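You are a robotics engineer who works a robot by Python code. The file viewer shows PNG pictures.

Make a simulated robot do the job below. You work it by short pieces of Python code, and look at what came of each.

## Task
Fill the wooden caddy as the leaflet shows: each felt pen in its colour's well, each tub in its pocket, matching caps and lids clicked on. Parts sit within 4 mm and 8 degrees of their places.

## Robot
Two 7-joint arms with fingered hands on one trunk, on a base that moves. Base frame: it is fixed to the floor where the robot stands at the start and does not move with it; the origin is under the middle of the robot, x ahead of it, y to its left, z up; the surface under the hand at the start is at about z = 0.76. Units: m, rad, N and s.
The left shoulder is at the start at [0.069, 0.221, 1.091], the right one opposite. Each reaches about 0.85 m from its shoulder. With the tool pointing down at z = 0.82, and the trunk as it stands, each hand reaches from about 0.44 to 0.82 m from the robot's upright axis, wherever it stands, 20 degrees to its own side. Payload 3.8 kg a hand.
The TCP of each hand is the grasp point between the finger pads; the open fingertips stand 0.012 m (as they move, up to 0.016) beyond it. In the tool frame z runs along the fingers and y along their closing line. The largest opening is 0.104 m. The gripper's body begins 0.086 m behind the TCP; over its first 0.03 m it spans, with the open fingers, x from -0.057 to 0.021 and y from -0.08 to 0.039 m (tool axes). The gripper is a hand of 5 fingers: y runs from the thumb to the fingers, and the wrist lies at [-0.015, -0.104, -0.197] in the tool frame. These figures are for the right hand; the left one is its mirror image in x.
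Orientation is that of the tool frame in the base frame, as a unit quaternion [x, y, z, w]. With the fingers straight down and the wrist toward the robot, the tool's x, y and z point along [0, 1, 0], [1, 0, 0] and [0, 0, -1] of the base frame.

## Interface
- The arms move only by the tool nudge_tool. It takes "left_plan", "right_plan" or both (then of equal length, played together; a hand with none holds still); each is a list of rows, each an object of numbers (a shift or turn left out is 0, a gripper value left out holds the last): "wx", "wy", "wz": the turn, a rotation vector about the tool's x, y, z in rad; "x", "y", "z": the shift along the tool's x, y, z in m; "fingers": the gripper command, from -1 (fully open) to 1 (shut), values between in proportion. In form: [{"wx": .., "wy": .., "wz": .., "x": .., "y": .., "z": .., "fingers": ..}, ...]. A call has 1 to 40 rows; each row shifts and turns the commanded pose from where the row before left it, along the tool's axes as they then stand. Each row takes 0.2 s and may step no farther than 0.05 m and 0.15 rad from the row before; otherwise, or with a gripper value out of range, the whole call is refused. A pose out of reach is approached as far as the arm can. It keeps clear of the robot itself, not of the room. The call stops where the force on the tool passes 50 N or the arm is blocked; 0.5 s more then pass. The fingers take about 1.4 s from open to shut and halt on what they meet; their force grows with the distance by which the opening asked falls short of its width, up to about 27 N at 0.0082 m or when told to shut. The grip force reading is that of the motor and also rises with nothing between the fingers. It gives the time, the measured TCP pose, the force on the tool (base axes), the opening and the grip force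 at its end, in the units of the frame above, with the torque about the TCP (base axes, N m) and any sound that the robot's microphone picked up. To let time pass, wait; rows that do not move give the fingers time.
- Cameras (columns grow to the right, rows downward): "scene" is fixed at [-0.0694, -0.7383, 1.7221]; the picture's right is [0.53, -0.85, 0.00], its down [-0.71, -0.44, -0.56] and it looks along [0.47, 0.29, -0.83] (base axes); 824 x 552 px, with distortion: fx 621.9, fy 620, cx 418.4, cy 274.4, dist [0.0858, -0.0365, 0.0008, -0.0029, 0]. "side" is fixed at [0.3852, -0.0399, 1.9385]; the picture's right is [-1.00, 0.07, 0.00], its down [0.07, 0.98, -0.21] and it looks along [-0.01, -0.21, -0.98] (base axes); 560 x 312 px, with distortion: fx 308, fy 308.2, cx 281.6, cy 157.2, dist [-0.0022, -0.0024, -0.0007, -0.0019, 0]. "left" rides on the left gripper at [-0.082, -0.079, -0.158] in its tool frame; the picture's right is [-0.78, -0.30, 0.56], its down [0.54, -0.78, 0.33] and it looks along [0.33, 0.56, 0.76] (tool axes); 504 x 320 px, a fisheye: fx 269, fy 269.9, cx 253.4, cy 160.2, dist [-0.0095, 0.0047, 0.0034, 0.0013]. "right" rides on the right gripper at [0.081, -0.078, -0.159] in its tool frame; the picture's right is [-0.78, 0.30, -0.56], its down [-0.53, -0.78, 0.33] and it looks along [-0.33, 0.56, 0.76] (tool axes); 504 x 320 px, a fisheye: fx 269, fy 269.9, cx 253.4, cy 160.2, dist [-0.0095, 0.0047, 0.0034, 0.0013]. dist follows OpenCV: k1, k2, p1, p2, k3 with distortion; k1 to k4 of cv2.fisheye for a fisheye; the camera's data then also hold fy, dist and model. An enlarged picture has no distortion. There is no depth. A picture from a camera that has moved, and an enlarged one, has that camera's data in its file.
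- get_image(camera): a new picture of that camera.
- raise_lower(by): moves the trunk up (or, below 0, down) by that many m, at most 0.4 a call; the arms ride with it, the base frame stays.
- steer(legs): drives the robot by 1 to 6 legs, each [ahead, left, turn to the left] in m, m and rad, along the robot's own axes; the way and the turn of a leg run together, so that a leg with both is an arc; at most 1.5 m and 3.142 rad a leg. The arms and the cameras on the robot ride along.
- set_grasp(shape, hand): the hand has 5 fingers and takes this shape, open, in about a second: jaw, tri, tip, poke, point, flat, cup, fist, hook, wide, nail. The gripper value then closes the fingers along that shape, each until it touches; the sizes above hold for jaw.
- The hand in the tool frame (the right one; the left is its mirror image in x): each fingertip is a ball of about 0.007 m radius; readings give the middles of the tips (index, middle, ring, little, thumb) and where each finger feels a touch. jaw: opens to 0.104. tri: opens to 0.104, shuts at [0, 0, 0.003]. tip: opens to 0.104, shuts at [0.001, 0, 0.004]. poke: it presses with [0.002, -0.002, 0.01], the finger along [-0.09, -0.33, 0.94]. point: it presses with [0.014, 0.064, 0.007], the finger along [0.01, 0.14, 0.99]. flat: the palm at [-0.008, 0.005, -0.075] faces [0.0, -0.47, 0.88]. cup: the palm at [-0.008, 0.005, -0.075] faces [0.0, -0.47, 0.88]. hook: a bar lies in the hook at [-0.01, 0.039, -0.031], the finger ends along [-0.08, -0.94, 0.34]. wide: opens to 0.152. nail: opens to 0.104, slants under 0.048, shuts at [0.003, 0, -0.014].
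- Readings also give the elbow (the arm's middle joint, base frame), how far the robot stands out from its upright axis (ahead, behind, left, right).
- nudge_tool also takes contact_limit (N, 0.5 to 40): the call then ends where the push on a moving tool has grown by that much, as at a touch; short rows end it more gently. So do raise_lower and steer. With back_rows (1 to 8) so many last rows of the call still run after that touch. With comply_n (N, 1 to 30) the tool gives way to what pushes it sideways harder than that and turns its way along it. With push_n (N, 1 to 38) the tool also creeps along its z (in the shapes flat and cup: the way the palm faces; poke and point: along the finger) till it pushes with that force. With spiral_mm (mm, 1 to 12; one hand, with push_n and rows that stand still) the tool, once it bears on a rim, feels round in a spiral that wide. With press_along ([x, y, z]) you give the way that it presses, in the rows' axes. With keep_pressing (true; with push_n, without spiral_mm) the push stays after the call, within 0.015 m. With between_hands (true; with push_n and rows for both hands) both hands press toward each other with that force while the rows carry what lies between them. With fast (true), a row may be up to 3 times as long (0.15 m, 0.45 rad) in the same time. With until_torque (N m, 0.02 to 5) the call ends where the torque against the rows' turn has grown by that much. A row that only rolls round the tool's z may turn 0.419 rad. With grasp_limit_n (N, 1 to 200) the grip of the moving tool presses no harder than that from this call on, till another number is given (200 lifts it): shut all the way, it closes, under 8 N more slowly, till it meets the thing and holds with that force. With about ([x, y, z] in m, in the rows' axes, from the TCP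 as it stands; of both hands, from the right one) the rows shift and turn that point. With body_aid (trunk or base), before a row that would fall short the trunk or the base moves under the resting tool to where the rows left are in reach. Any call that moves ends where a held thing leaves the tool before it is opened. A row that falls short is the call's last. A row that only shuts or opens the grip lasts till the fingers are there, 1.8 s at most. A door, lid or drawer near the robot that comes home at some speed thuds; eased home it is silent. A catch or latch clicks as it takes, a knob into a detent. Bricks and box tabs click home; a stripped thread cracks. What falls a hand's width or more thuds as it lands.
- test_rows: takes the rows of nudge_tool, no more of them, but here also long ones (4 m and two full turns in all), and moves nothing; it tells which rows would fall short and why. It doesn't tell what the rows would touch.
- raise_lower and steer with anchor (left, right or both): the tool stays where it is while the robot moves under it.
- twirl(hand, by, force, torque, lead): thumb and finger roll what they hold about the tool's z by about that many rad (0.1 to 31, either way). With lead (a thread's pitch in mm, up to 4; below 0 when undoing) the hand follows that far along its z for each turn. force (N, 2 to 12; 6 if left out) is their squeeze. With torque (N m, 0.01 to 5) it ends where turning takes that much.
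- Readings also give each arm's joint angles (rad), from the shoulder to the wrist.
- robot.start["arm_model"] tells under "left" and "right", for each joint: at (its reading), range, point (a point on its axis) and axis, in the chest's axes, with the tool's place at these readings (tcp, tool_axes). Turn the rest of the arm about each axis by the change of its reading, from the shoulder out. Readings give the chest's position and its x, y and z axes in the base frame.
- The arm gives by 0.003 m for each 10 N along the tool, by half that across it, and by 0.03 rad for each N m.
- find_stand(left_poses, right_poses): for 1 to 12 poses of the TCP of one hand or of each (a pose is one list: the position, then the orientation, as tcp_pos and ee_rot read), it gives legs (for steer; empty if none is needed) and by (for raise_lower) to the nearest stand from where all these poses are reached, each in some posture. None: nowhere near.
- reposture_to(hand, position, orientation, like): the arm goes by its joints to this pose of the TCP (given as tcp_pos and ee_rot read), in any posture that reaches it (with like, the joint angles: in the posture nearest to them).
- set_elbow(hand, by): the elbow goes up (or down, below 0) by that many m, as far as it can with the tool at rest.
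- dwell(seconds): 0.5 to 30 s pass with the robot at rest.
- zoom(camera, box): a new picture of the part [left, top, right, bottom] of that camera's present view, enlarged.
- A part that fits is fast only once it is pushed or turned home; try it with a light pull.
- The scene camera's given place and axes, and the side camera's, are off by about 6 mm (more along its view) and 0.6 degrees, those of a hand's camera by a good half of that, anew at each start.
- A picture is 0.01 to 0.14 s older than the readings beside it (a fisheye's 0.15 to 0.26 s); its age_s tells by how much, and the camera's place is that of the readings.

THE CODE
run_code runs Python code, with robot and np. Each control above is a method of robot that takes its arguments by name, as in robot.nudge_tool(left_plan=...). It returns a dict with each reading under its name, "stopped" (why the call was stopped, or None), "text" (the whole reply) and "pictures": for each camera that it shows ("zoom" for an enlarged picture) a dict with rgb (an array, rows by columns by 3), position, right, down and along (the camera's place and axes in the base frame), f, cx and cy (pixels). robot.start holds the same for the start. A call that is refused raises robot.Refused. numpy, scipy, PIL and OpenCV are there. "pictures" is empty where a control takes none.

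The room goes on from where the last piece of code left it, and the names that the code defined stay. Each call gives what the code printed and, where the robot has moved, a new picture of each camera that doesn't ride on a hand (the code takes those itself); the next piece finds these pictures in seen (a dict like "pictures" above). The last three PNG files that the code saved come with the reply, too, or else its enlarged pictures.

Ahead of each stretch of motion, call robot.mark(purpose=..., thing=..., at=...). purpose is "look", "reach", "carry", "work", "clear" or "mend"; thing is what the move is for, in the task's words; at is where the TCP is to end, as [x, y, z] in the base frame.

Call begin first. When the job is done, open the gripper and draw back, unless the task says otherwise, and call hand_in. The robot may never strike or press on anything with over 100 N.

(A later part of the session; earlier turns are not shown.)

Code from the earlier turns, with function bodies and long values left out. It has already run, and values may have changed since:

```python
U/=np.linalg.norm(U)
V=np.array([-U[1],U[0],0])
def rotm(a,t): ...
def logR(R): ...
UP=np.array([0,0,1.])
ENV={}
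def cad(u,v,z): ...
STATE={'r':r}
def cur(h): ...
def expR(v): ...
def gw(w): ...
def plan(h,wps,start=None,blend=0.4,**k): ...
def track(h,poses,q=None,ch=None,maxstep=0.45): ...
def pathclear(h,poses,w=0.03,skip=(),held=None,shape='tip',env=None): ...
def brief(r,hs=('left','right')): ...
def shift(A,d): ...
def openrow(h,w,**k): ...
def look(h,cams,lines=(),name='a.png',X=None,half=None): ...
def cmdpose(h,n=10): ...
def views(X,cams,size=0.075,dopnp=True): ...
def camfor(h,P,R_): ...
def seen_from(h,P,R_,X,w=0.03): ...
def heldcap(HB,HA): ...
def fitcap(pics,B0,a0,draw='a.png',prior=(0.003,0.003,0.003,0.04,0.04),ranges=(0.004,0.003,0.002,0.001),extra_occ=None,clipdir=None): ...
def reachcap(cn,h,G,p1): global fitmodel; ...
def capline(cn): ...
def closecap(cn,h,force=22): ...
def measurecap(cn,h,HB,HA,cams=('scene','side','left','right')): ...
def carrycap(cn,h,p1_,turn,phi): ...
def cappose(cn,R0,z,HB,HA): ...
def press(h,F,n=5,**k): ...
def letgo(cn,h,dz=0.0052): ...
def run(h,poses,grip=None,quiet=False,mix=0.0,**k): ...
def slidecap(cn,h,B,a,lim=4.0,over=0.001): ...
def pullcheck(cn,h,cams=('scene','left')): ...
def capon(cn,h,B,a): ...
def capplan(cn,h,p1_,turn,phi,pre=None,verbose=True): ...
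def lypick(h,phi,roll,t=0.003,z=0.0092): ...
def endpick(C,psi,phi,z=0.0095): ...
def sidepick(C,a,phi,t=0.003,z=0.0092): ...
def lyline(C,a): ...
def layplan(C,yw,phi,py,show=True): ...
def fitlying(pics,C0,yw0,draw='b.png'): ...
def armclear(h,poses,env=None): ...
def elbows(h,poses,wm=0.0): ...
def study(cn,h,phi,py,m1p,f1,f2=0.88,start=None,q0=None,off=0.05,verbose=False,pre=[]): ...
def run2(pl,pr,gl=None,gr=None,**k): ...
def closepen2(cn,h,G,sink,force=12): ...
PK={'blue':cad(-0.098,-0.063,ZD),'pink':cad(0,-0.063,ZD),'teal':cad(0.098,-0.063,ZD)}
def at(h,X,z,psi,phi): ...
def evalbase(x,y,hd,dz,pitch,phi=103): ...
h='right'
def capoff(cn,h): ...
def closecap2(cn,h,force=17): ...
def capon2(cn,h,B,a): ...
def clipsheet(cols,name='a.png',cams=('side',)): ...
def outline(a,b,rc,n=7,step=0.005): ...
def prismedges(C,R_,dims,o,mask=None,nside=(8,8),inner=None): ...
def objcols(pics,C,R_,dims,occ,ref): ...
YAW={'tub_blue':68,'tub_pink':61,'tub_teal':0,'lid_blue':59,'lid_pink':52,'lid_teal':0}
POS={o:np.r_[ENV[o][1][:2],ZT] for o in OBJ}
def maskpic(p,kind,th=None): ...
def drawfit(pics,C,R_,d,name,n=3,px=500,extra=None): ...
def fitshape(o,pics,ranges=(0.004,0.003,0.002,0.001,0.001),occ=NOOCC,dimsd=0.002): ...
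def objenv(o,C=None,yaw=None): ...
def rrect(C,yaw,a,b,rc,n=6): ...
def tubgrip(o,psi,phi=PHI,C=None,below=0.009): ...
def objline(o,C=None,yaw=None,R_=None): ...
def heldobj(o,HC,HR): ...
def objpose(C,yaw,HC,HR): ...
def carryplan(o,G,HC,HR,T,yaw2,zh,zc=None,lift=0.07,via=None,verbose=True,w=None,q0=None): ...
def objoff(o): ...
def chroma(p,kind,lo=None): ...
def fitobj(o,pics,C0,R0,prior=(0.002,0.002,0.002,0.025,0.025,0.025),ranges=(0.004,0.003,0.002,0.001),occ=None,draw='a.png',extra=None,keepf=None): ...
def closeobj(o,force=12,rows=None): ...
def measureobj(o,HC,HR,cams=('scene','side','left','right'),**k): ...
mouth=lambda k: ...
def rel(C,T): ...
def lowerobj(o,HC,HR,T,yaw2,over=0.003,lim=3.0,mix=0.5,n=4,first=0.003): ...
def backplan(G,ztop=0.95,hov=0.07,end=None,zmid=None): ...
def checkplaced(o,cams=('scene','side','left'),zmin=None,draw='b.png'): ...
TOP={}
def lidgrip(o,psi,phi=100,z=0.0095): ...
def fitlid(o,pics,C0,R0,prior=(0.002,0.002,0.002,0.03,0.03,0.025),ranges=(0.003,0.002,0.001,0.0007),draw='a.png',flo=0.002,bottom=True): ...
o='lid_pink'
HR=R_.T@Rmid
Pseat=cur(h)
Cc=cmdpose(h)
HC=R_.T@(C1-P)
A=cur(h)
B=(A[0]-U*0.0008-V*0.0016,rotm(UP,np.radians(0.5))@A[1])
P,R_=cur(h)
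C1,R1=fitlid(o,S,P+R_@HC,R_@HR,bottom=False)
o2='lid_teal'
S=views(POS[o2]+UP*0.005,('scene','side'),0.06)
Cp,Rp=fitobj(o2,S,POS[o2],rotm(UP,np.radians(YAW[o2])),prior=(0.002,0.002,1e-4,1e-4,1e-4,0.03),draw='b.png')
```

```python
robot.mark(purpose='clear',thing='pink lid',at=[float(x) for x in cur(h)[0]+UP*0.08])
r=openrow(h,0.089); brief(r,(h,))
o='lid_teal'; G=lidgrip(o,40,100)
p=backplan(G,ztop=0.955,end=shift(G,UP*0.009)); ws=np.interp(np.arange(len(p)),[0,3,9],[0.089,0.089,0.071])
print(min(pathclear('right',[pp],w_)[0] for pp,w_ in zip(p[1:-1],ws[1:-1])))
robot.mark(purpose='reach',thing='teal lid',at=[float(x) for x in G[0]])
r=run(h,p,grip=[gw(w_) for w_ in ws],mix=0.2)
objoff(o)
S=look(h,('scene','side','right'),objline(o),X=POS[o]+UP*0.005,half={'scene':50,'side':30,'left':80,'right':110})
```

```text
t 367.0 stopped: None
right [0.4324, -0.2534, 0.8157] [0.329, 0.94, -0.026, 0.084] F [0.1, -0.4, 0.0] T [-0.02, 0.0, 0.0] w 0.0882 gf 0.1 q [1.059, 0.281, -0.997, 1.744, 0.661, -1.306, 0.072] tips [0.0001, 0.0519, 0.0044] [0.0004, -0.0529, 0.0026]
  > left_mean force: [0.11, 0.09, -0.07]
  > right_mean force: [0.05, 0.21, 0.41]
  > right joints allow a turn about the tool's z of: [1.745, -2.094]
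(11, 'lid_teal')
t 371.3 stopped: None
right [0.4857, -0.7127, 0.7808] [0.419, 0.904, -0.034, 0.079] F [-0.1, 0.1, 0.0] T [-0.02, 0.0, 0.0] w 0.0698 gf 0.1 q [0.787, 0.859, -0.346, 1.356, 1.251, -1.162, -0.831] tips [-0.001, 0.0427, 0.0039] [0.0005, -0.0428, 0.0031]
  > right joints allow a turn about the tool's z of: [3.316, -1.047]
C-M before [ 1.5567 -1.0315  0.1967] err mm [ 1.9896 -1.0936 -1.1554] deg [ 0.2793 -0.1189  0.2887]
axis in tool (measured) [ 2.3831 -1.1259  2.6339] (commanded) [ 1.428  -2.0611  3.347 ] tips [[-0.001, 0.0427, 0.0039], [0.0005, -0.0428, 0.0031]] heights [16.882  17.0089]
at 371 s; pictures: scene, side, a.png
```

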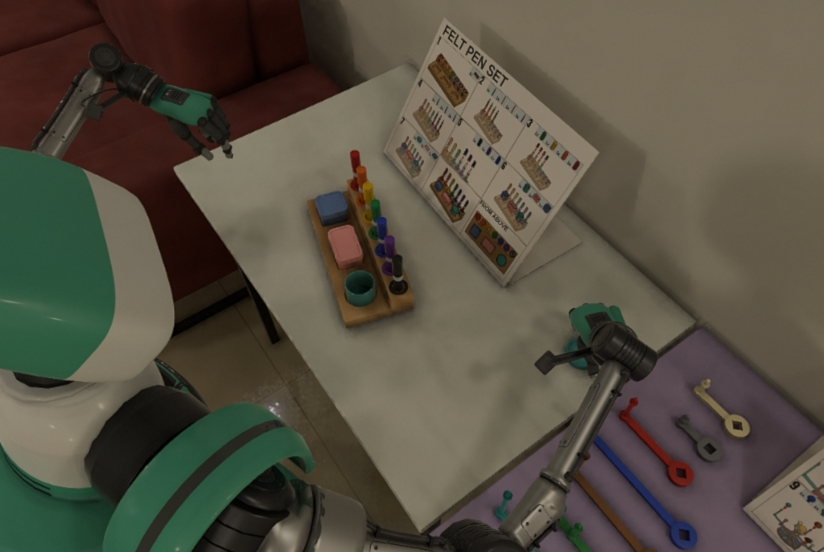

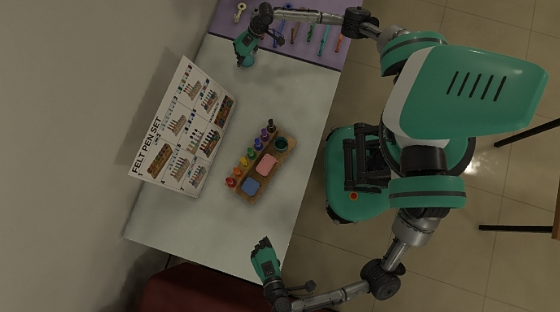

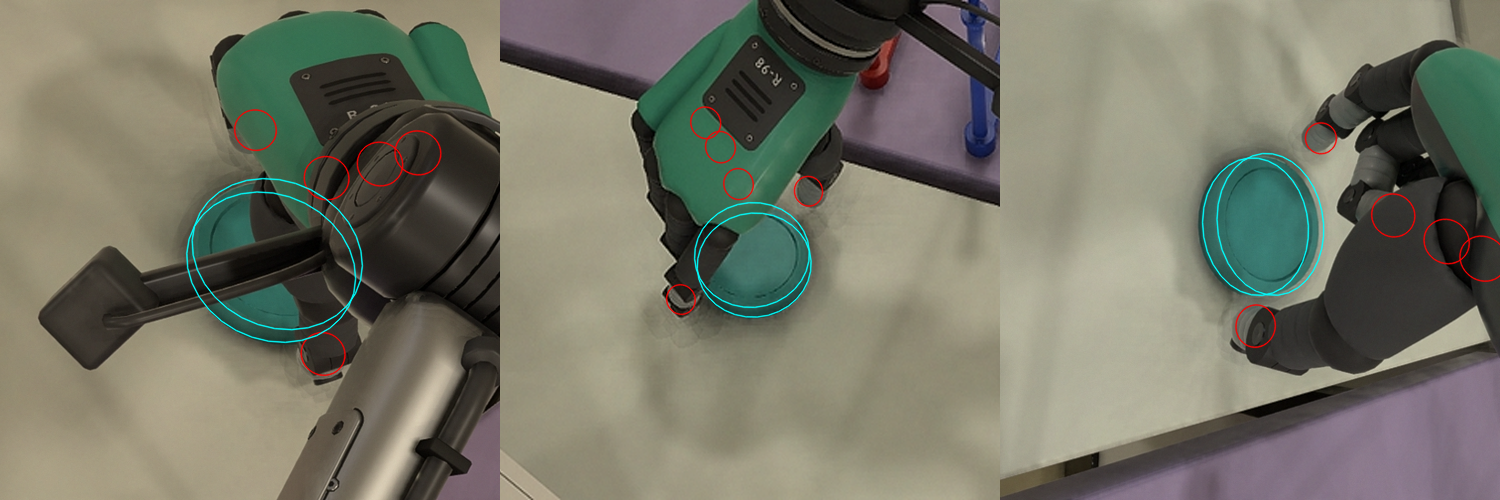

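```python
G=(G[0],G[1]@rotm(np.array([1.,0,0]),np.radians(0.7)))
r=run(h,[shift(G,UP*0.003),shift(G,-UP*0.001),shift(G,-UP*0.005)],contact_limit=2,mix=0.4)
objoff(o)
S=look(h,('scene','side','right'),objline(o),X=POS[o]+UP*0.005,half={'scene':50,'side':30,'left':80,'right':110})
```

```text
t 372.6 stopped: stopped in row 3 (right hand): the force on the tool changed by as much as was asked; the commanded pose now lies on the row's line, as far along as the tool got
right [0.4835, -0.7119, 0.7716] [0.422, 0.902, -0.044, 0.078] F [-1.0, 0.3, 1.0] T [0.0, 0.02, 0.0] w 0.0699 gf 0.1 q [0.78, 0.855, -0.356, 1.356, 1.227, -1.152, -0.819] tips [-0.001, 0.0427, 0.0039] [0.0005, -0.0428, 0.0031]
  > right joints allow a turn about the tool's z of: [3.316, -1.047]
  > stopped in row 3 (right hand): the force on the tool changed by as much as was asked; the commanded pose now lies on the row's line, as far along as the tool got
C-M before [0.0115 1.3932 0.5559] err mm [-0.2104 -0.2936  3.6446] deg [-0.2458 -0.0919 -0.0899]
axis in tool (measured) [0.4003 0.091  2.9765] (commanded) [ 0.0089 -0.5269  3.2017] tips [[-0.001, 0.0427, 0.0039], [0.0005, -0.0428, 0.0031]] heights [6.9131 8.5918]
at 373 s; pictures: scene, side, a.png
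```

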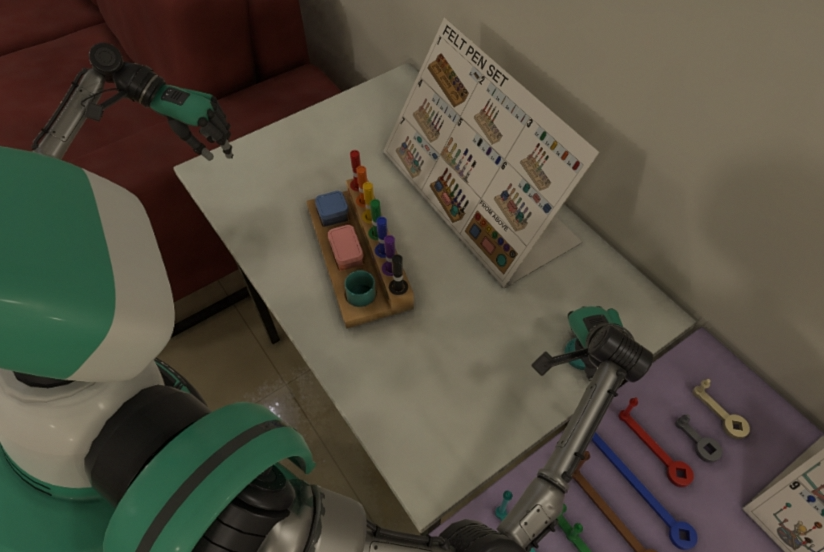

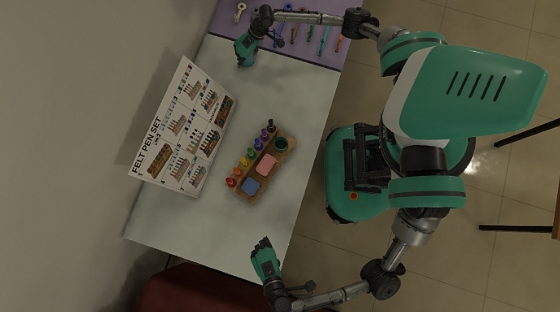

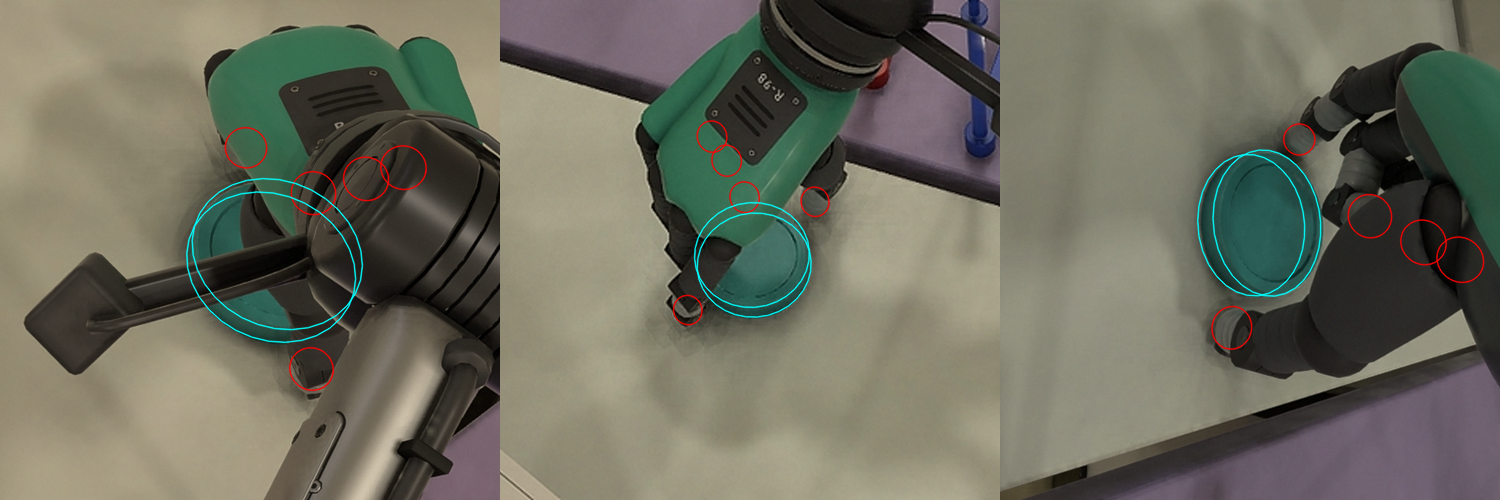

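```python
r=robot.nudge_tool(right_plan=[dict(z=0.0008),dict(fingers=1.0),dict(z=0.0),dict(z=0.0),dict(z=0.0)],grasp_limit_n=12); STATE['r']=r; brief(r,(h,))
objoff(o)
S=look(h,('scene','side','right'),objline(o),X=POS[o]+UP*0.005,half={'scene':50,'side':30,'left':80,'right':110})
```

```text
t 374.9 stopped: None
right [0.4838, -0.7117, 0.7717] [0.422, 0.902, -0.043, 0.079] F [0.1, -0.2, 2.3] T [0.03, -0.09, 0.02] w 0.0486 gf 11.6 q [0.778, 0.853, -0.356, 1.354, 1.229, -1.15, -0.82] tips [-0.0004, 0.0319, 0.0034] [0.0001, -0.0322, 0.0032]
  > left_mean force: [-0.07, -0.03, -0.32]
  > right_mean force: [0.39, 0.14, 3.25]
  > right_touch: [[0.0007, 0.0292, 0.0047], -, -, -, [-0.0002, -0.0269, 0.0047]]
  > right joints allow a turn about the tool's z of: [3.316, -1.047]
axis in tool (measured) [ 0.4417 -0.2754  2.974 ] (commanded) [-0.0052 -0.6934  2.4081] tips [[-0.0004, 0.0319, 0.0034], [0.0001, -0.0322, 0.0032]] heights [7.63  8.436]
at 375 s; pictures: scene, side, a.png
```

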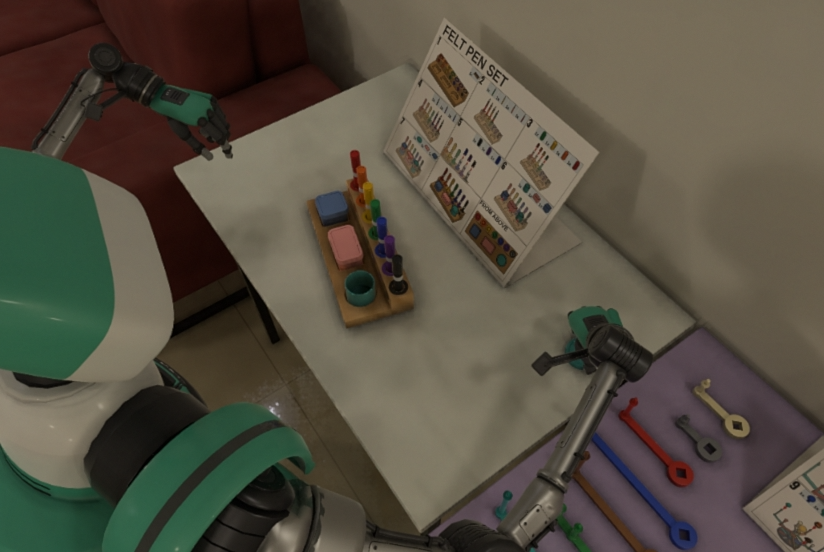

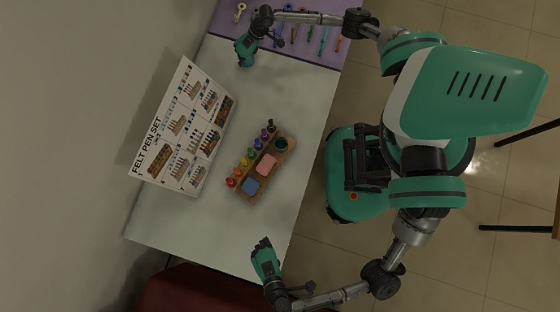

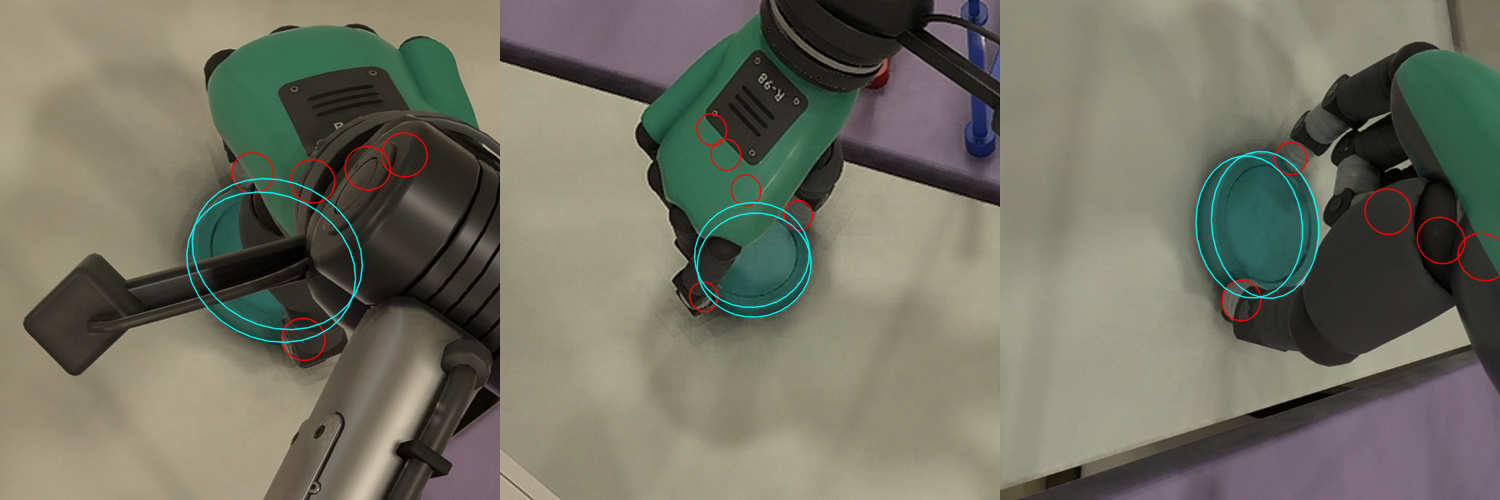

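```python
P,R_=cur(h); HC=R_.T@(POS[o]-P); HC[1]=0.0003; HR=R_.T@rotm(UP,np.radians(YAW[o])); print(HC*1000)
k='teal'; Tt=TOP[k][0]; T=Tt-UP*0.0068; ytub=11.0
E,p2=carryplan(o,cur(h),HC,HR,T,ytub,Tt[2]+0.010,zc=0.866,lift=0.085,via=[(cad(0.20,-0.062,0),0.95)])
for p in p2: print(np.round(p[0],3),rel(p[0],PK['teal']))
print(np.round(elbows(h,p2),3))
```

```text
[ 1.9171  0.3    11.0898]
16 margin [0.81 0.76 0.7  0.66 0.63 0.6  0.51 0.41 0.31 0.23 0.17 0.15 0.23 0.34 0.4  0.41 0.42]
hand (4, 'tub_teal') end open [(6, 'pen_purple')]
[(38, 'held:table'), (53, 'other'), (77, 'other'), (90, 'held:table'), (92, 'held:table'), (94, 'held:table'), (93, 'pen_black'), (63, 'pen_black'), (42, 'pen_black'), (36, 'pen_black'), (35, 'pen_black'), (21, 'pen_black'), (22, 'pen_purple'), (9, 'pen_purple'), (6, 'pen_purple')]
[ 0.484 -0.712  0.781] [226.5 326.4  10.8]
[ 0.484 -0.712  0.81 ] [226.5 326.4  39.4]
[ 0.479 -0.703  0.845] [222.8 316.7  74.2]
[ 0.461 -0.672  0.858] [210.3 283.9  87.8]
[ 0.442 -0.64   0.862] [196.8 248.6  91.2]
[ 0.423 -0.607  0.864] [183.2 213.2  93.4]
[ 0.404 -0.574  0.866] [169.7 177.7  95.6]
[ 0.385 -0.541  0.868] [156.1 142.3  97.9]
[ 0.365 -0.509  0.871] [142.5 106.9 100.1]
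[ 0.346 -0.476  0.873] [128.9  71.5 102.4]
[ 0.33  -0.442  0.875] [112.2  37.4 104.3]
[ 0.323 -0.404  0.876] [ 87.7   8.7 105.3]
[ 0.337 -0.37   0.875] [ 52.1  -2.  104.1]
[ 0.359 -0.339  0.871] [ 14.3  -4.1 101. ]
[ 0.37  -0.331  0.851] [ 0.9 -1.  80.5]
[ 0.372 -0.332  0.842] [ 0.9  0.9 71.3]
[[ 0.066 -0.734  0.943  0.011  0.858]
 [ 0.068 -0.739  0.953  0.015  0.811]
 [ 0.068 -0.745  0.963  0.017  0.75 ]
 [ 0.057 -0.747  0.958  0.008  0.711]
 [ 0.047 -0.746  0.949 -0.002  0.686]
 [ 0.039 -0.744  0.94  -0.01   0.632]
 [ 0.035 -0.74   0.932 -0.015  0.515]
 [ 0.033 -0.735  0.925 -0.018  0.408]
 [ 0.035 -0.73   0.918 -0.019  0.313]
 [ 0.041 -0.722  0.911 -0.017  0.228]
 [ 0.053 -0.711  0.905 -0.01   0.167]
 [ 0.075 -0.694  0.899  0.004  0.154]
 [ 0.103 -0.67   0.898  0.022  0.229]
 [ 0.129 -0.645  0.9    0.036  0.341]
 [ 0.128 -0.639  0.895  0.033  0.399]
 [ 0.124 -0.641  0.893  0.03   0.407]]
at 375 s; pictures: none, as the robot has not moved
```

```python
for y2 in (0,5,11,16,22,30):
    Es=objpose(T-UP*0.001,y2,HC,HR); Eu=shift(Es,UP*0.02)
    q,m=track('right',plan('right',[shift(cur(h),UP*0.085),(np.r_[cad(0.20,-0.062,0)[:2],0.876],Es[1]),shift(Es,UP*0.05),Es]))
    print(y2,[pathclear('right',[e],w_,skip=('lid_teal','tub_teal'))[0] for e in (Es,Eu) for w_ in (0.05,0.068)], None if q is None else (round(m.min(),2),round(m[-1],2)))
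```

```text
0 [(5, 'pen_purple'), (5, 'pen_purple'), (6, 'pen_purple'), (6, 'pen_purple')] (np.float64(0.13), np.float64(0.4))
5 [(5, 'pen_purple'), (5, 'pen_purple'), (6, 'pen_purple'), (6, 'pen_purple')] (np.float64(0.14), np.float64(0.41))
11 [(6, 'pen_purple'), (6, 'pen_purple'), (6, 'pen_purple'), (6, 'pen_purple')] (np.float64(0.16), np.float64(0.42))
16 [(8, 'pen_purple'), (8, 'pen_purple'), (8, 'pen_purple'), (8, 'pen_purple')] (np.float64(0.18), np.float64(0.43))
22 [(10, 'pen_purple'), (10, 'pen_purple'), (10, 'pen_purple'), (10, 'pen_purple')] (np.float64(0.21), np.float64(0.46))
30 [(12, 'pen_purple'), (12, 'pen_purple'), (12, 'pen_purple'), (12, 'pen_purple')] (np.float64(0.25), np.float64(0.49))
at 375 s; pictures: none, as the robot has not moved
```

```python
ytub=22.0
E,p2=carryplan(o,cur(h),HC,HR,T,ytub,Tt[2]+0.010,zc=0.866,lift=0.085,via=[(cad(0.20,-0.062,0),0.95)])
robot.mark(purpose='carry',thing='teal lid',at=[float(x) for x in objpose(T,ytub,HC,HR)[0]])
r=run(h,p2[:2],mix=0.2)
if r['stopped'] is None and r['right_gripper_force']>10 and r['right_width']>0.046:
    r=run(h,p2[2:]+[E,E],mix=0.0)
P,R_=cur(h); print('commanded lid', rel(cmdpose(h)+R_@HC,Tt),'measured',rel(P+R_@HC,Tt))
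S=views(P+R_@HC,('scene','side','left','right'),0.06)
C1,R1=fitlid(o,S,P+R_@HC-UP*0.002,R_@HR,bottom=False)
```

```text
16 margin [0.81 0.76 0.7  0.65 0.62 0.6  0.54 0.44 0.35 0.27 0.21 0.2  0.27 0.38 0.44 0.44 0.46]
hand (3, 'tub_teal') end open [(9, 'tub_teal')]
[(38, 'held:table'), (53, 'other'), (77, 'other'), (90, 'held:table'), (92, 'held:table'), (94, 'held:table'), (92, 'pen_black'), (62, 'pen_black'), (44, 'pen_black'), (39, 'pen_black'), (34, 'pen_black'), (23, 'pen_black'), (23, 'pen_purple'), (12, 'pen_purple'), (10, 'pen_purple')]
t 375.8 stopped: None
right [0.4827, -0.711, 0.8106] [0.422, 0.902, -0.045, 0.078] F [0.9, 0.3, -0.2] T [0.04, -0.01, 0.0] w 0.049 gf 11.9 q [0.824, 0.881, -0.344, 1.401, 1.236, -1.223, -0.773] tips [-0.0004, 0.0319, 0.0034] [0.0001, -0.0322, 0.0032]
  > right_touch: [[0.0002, 0.0275, 0.0051], -, -, -, [-0.0001, -0.0269, 0.004]]
  > right joints allow a turn about the tool's z of: [3.491, -1.222]
C-M before [ 0.1282  0.5107 -0.6203] err mm [-1.1     0.7     0.7444] deg [-0.1584  0.2001 -0.023 ]
t 379.1 stopped: None
right [0.3729, -0.3326, 0.8439] [0.243, 0.966, -0.024, 0.083] F [0.0, -0.1, -0.1] T [0.04, -0.01, -0.01] w 0.0487 gf 12.3 q [0.897, 0.524, -0.782, 2.072, 0.873, -1.412, -0.154] tips [-0.0004, 0.0319, 0.0034] [0.0001, -0.0322, 0.0032]
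  > left_mean force: [-0.05, 0.03, -0.41]
  > right_mean force: [-0.23, -0.05, -0.17]
  > right_touch: [[-0.0007, 0.0275, 0.0051], -, -, -, [0.0005, -0.0264, 0.0041]]
  > right joints allow a turn about the tool's z of: [1.745, -3.142]
C-M before [ 0.8994 -0.5671 -0.9769] err mm [ 1.2729 -0.7218  2.1975] deg [ 0.4323  0.2156 -0.0719]
commanded lid [-0.1 -0.3 11.5] measured [-0.3  1.4 12.2]
left 14 true-read at TCP mm [-1.2197 -0.8579 -0.3543] rot deg [-0.1641 -0.0068 -0.1216] rms 0.2024483438958644
right 5 true-read at TCP mm [-0.7138  0.416  -0.8016] rot deg [0.0042 0.0824 0.0071] rms 0.23340827802341949
lid_teal n {'scene': 10, 'side': 4, 'left': 23, 'right': 31} inl 0.99 float {'left': [0.1, -0.1, 0.2], 'right': [0.1, 0.2, -0.2]} shift mm [-0.3 -1.2 -1.2] rot deg [-0.6  0.6  0. ] tilt 0.8 yaw 21.9
lid bottom rel. tub top (U,V,z) [0.8 1.9 9. ] normal (U,V) deg [-0.6  0.6]
at 379 s; pictures: scene, side, a.png
```

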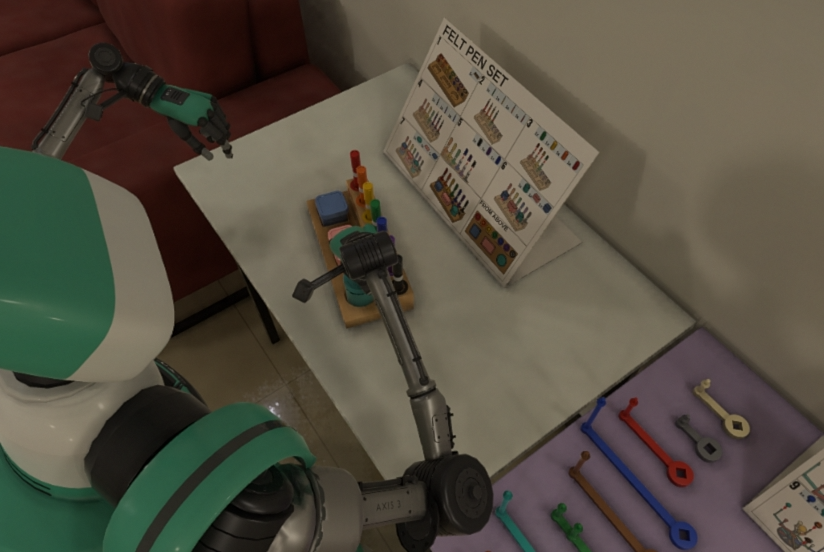

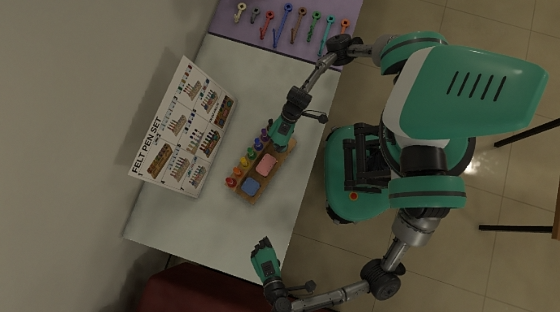

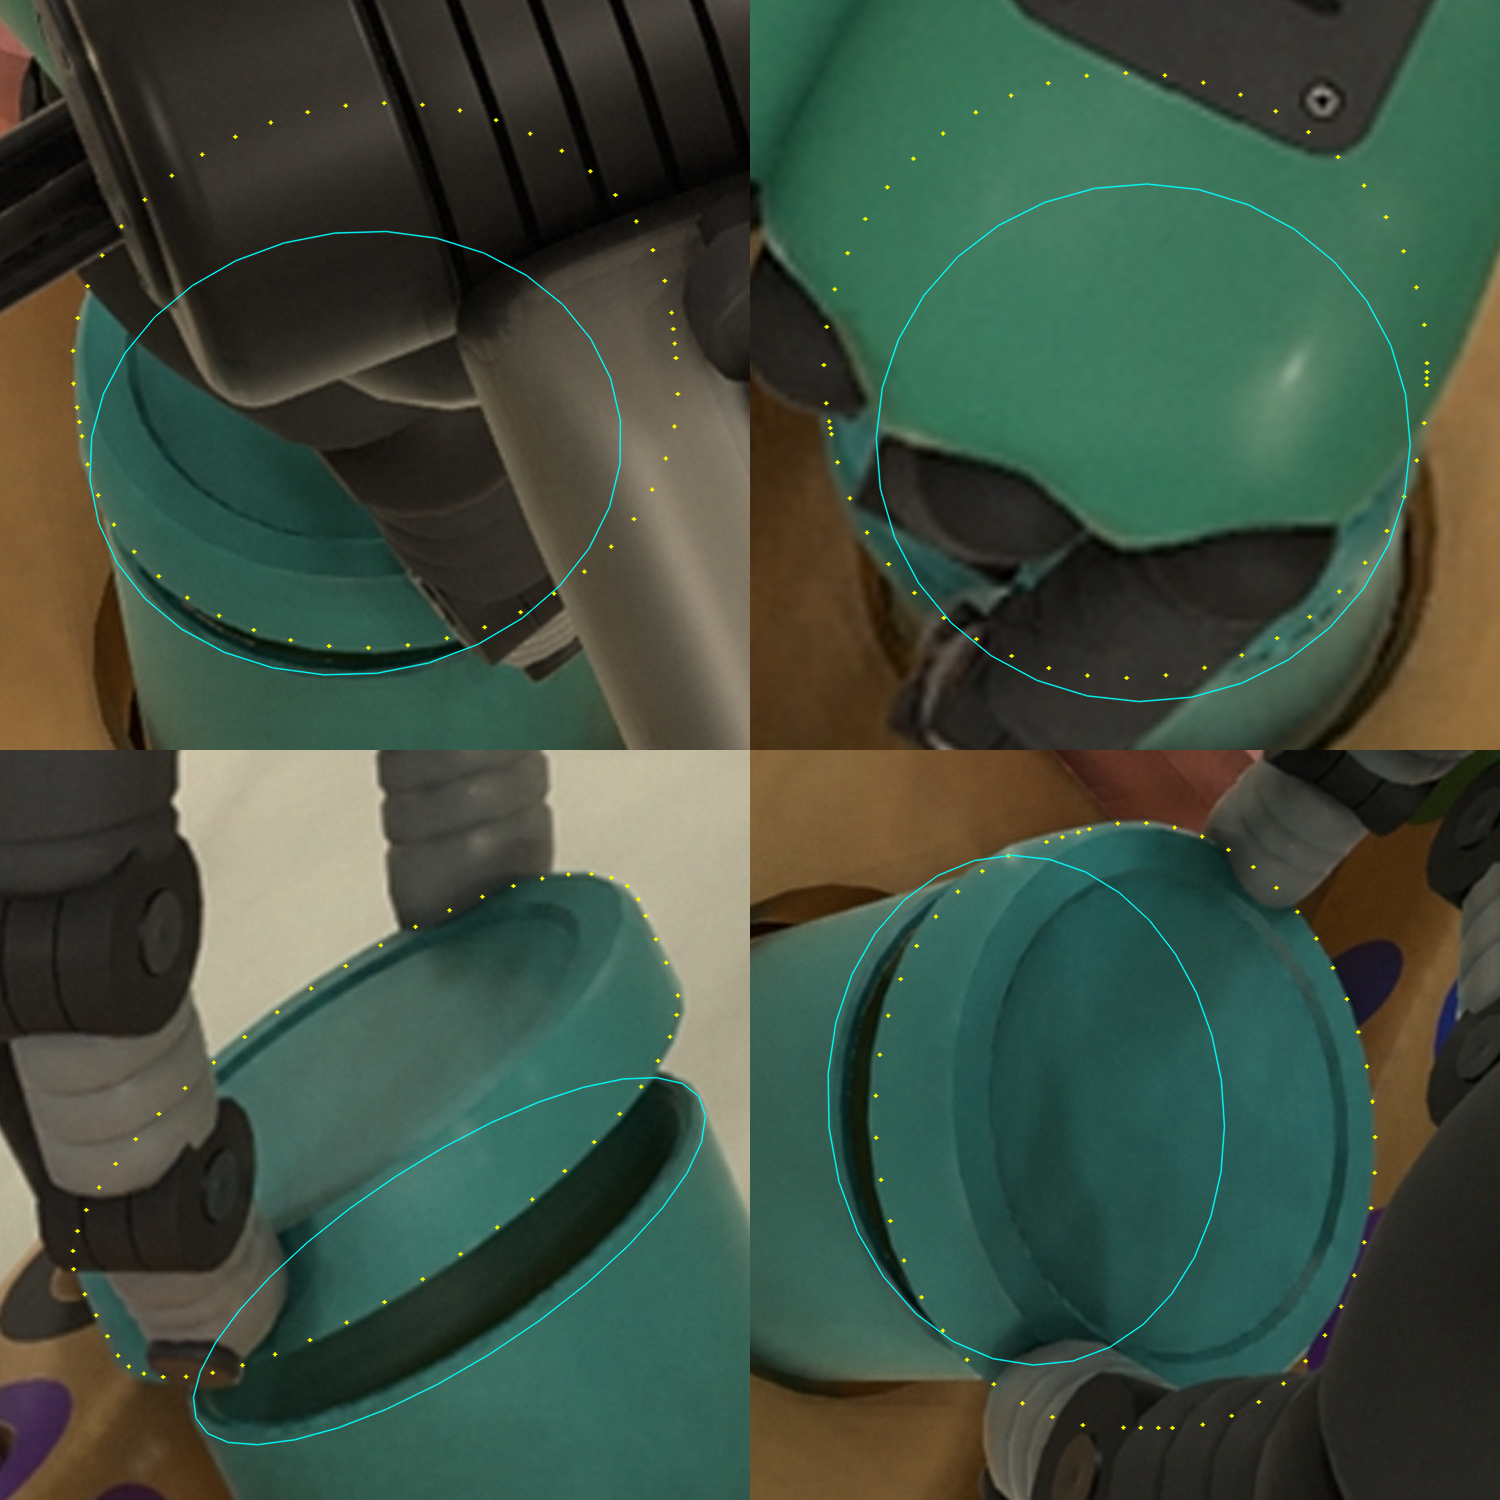

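```python
P,R_=cur(h); HC=R_.T@(C1-V*0.0002-P)
Rmid=expR(0.6*logR(R1@(R_@HR).T))@(R_@HR); HR=R_.T@Rmid
A=objpose(Tt+UP*0.004,ytub,HC,HR)
r=run(h,[A]+[shift(A,-UP*z) for z in (0.0035,0.007,0.010,0.013)],contact_limit=3,mix=0.5)
P,R_=cur(h); print('commanded lid', rel(cmdpose(h)+R_@HC,Tt),'measured',rel(P+R_@HC,Tt))
S=views(P+R_@HC,('scene','side','left','right'),0.06)
C1,R1=fitlid(o,S,P+R_@HC,R_@HR,bottom=False)
```

```text
t 380.9 stopped: stopped in row 5 (right hand): the force on the tool changed by as much as was asked; the commanded pose now lies on the row's line, as far along as the tool got
right [0.3723, -0.3298, 0.8287] [0.244, 0.965, -0.023, 0.09] F [0.2, 0.0, 0.7] T [-0.02, 0.01, 0.01] w 0.0487 gf 12.1 q [0.867, 0.531, -0.803, 2.072, 0.834, -1.375, -0.161] tips [-0.0004, 0.0319, 0.0034] [0.0005, -0.0318, 0.0027]
  > right_touch: [[0.0006, 0.028, 0.0056], -, -, -, [0.0017, -0.0274, 0.004]]
  > right joints allow a turn about the tool's z of: [1.92, -3.142]
  > stopped in row 5 (right hand): the force on the tool changed by as much as was asked; the commanded pose now lies on the row's line, as far along as the tool got
C-M before [-1.3795  0.9082 -0.6535] err mm [0.3499 1.1004 2.8003] deg [ 0.0254 -0.2343 -0.1834]
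commanded lid [ 0.  -0.5 -7. ] measured [-1.1 -0.4 -6.2]
left 14 true-read at TCP mm [-1.0476 -0.5718 -0.5443] rot deg [-0.1818  0.0154 -0.1102] rms 0.19737236235297537
right 6 true-read at TCP mm [ 0.4637  1.4737 -0.5013] rot deg [0.0625 0.0493 0.0045] rms 0.22222107594979193
lid_teal n {'scene': 7, 'side': 0, 'left': 21, 'right': 25} inl 0.98 float {'left': [0.2, -0.1, 0.1], 'right': [-0.1, 0.2, -0.1]} shift mm [-0.5 -0.8  0.5] rot deg [-0.1 -0.2 -0. ] tilt 0.5 yaw 21.8
lid bottom rel. tub top (U,V,z) [-0.1 -0.3 -5.7] normal (U,V) deg [ 0.2 -0.4]
at 381 s; pictures: scene, side, a.png
```

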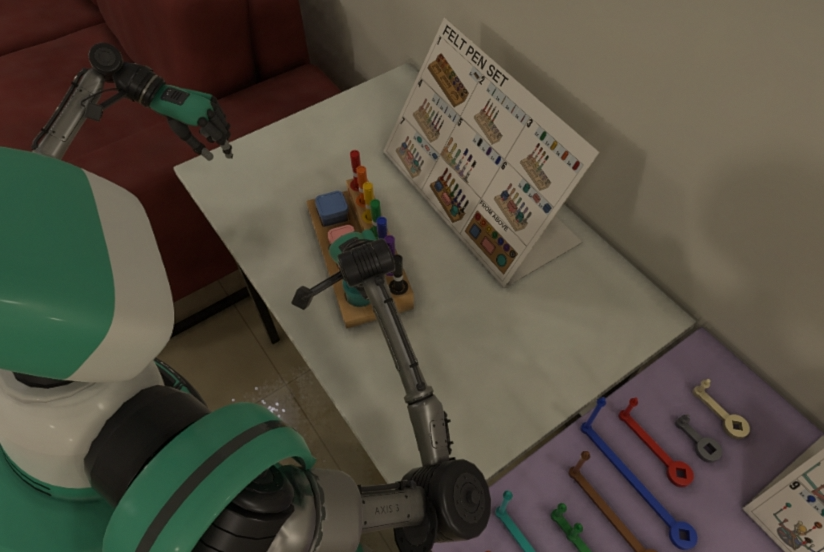

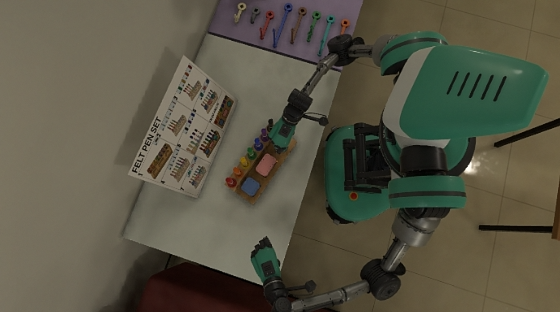

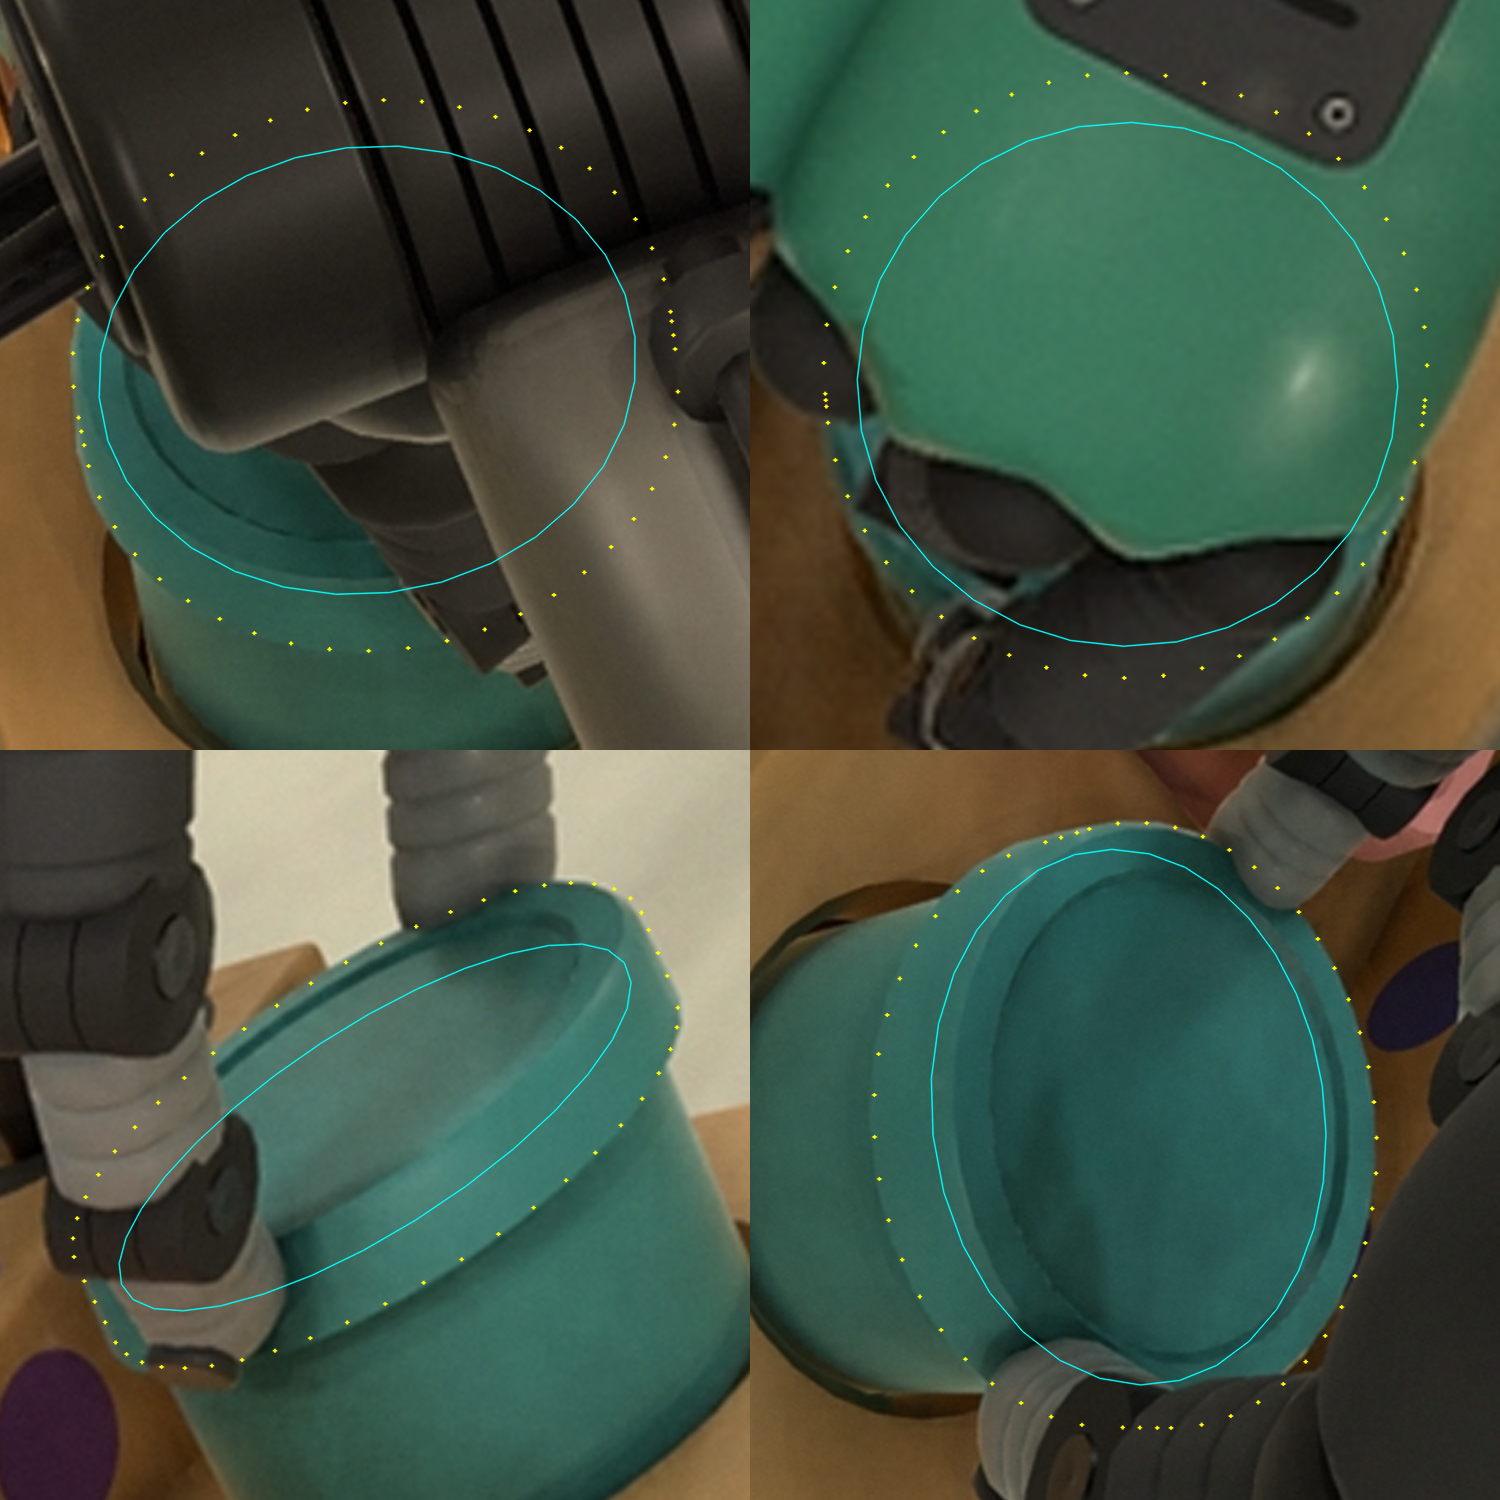

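```python
robot.mark(purpose='work',thing='teal lid',at=[float(x) for x in cur(h)[0]-UP*0.002])
HC=R_.T@(C1-P); P0=P.copy()
r=press(h,16,n=7,grasp_limit_n=18)
P,R_=cur(h)
S=views(P+R_@HC,('scene','side','left','right'),0.06)
C1,R1=fitlid(o,S,P+R_@HC,R_@HR,bottom=False)
```

```text
t 382.4 stopped: None
right [0.3711, -0.3291, 0.8236] [0.244, 0.965, -0.022, 0.093] F [-2.2, 0.5, 15.2] T [-0.07, 0.03, -0.01] w 0.0472 gf 18.0 q [0.857, 0.532, -0.808, 2.07, 0.822, -1.358, -0.164] tips [-0.0006, 0.0309, 0.0037] [-0.0011, -0.0322, 0.002]
  > left_mean force: [-0.36, 0.01, 0.07]
  > right_mean force: [-1.05, 0.16, 11.31]
  > right_touch: [[-0.0018, 0.0285, 0.0037], -, -, -, [0.0004, -0.028, 0.0032]]
  > right joints allow a turn about the tool's z of: [1.92, -3.142]
  > heard: snap
moved mm [-1.2  0.7 -5.1]
left 14 true-read at TCP mm [ 0.1695 -0.3172 -0.5421] rot deg [-0.1305 -0.0378 -0.0234] rms 0.23898869055876298
right 6 true-read at TCP mm [ 0.3249  1.0229 -0.6421] rot deg [ 0.0575  0.0697 -0.0052] rms 0.19971152115895455
lid_teal n {'scene': 5, 'side': 0, 'left': 18, 'right': 21} inl 0.98 float {'left': [0.2, -0.0, 0.1], 'right': [-0.1, 0.3, -0.0]} shift mm [ 1.1 -0.6  3.7] rot deg [ 0.2  0.1 -0. ] tilt 0.6 yaw 21.8
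lid bottom rel. tub top (U,V,z) [-0.2 -0.4 -7. ] normal (U,V) deg [ 0.5 -0.3]
at 382 s; pictures: scene, side, a.png
```

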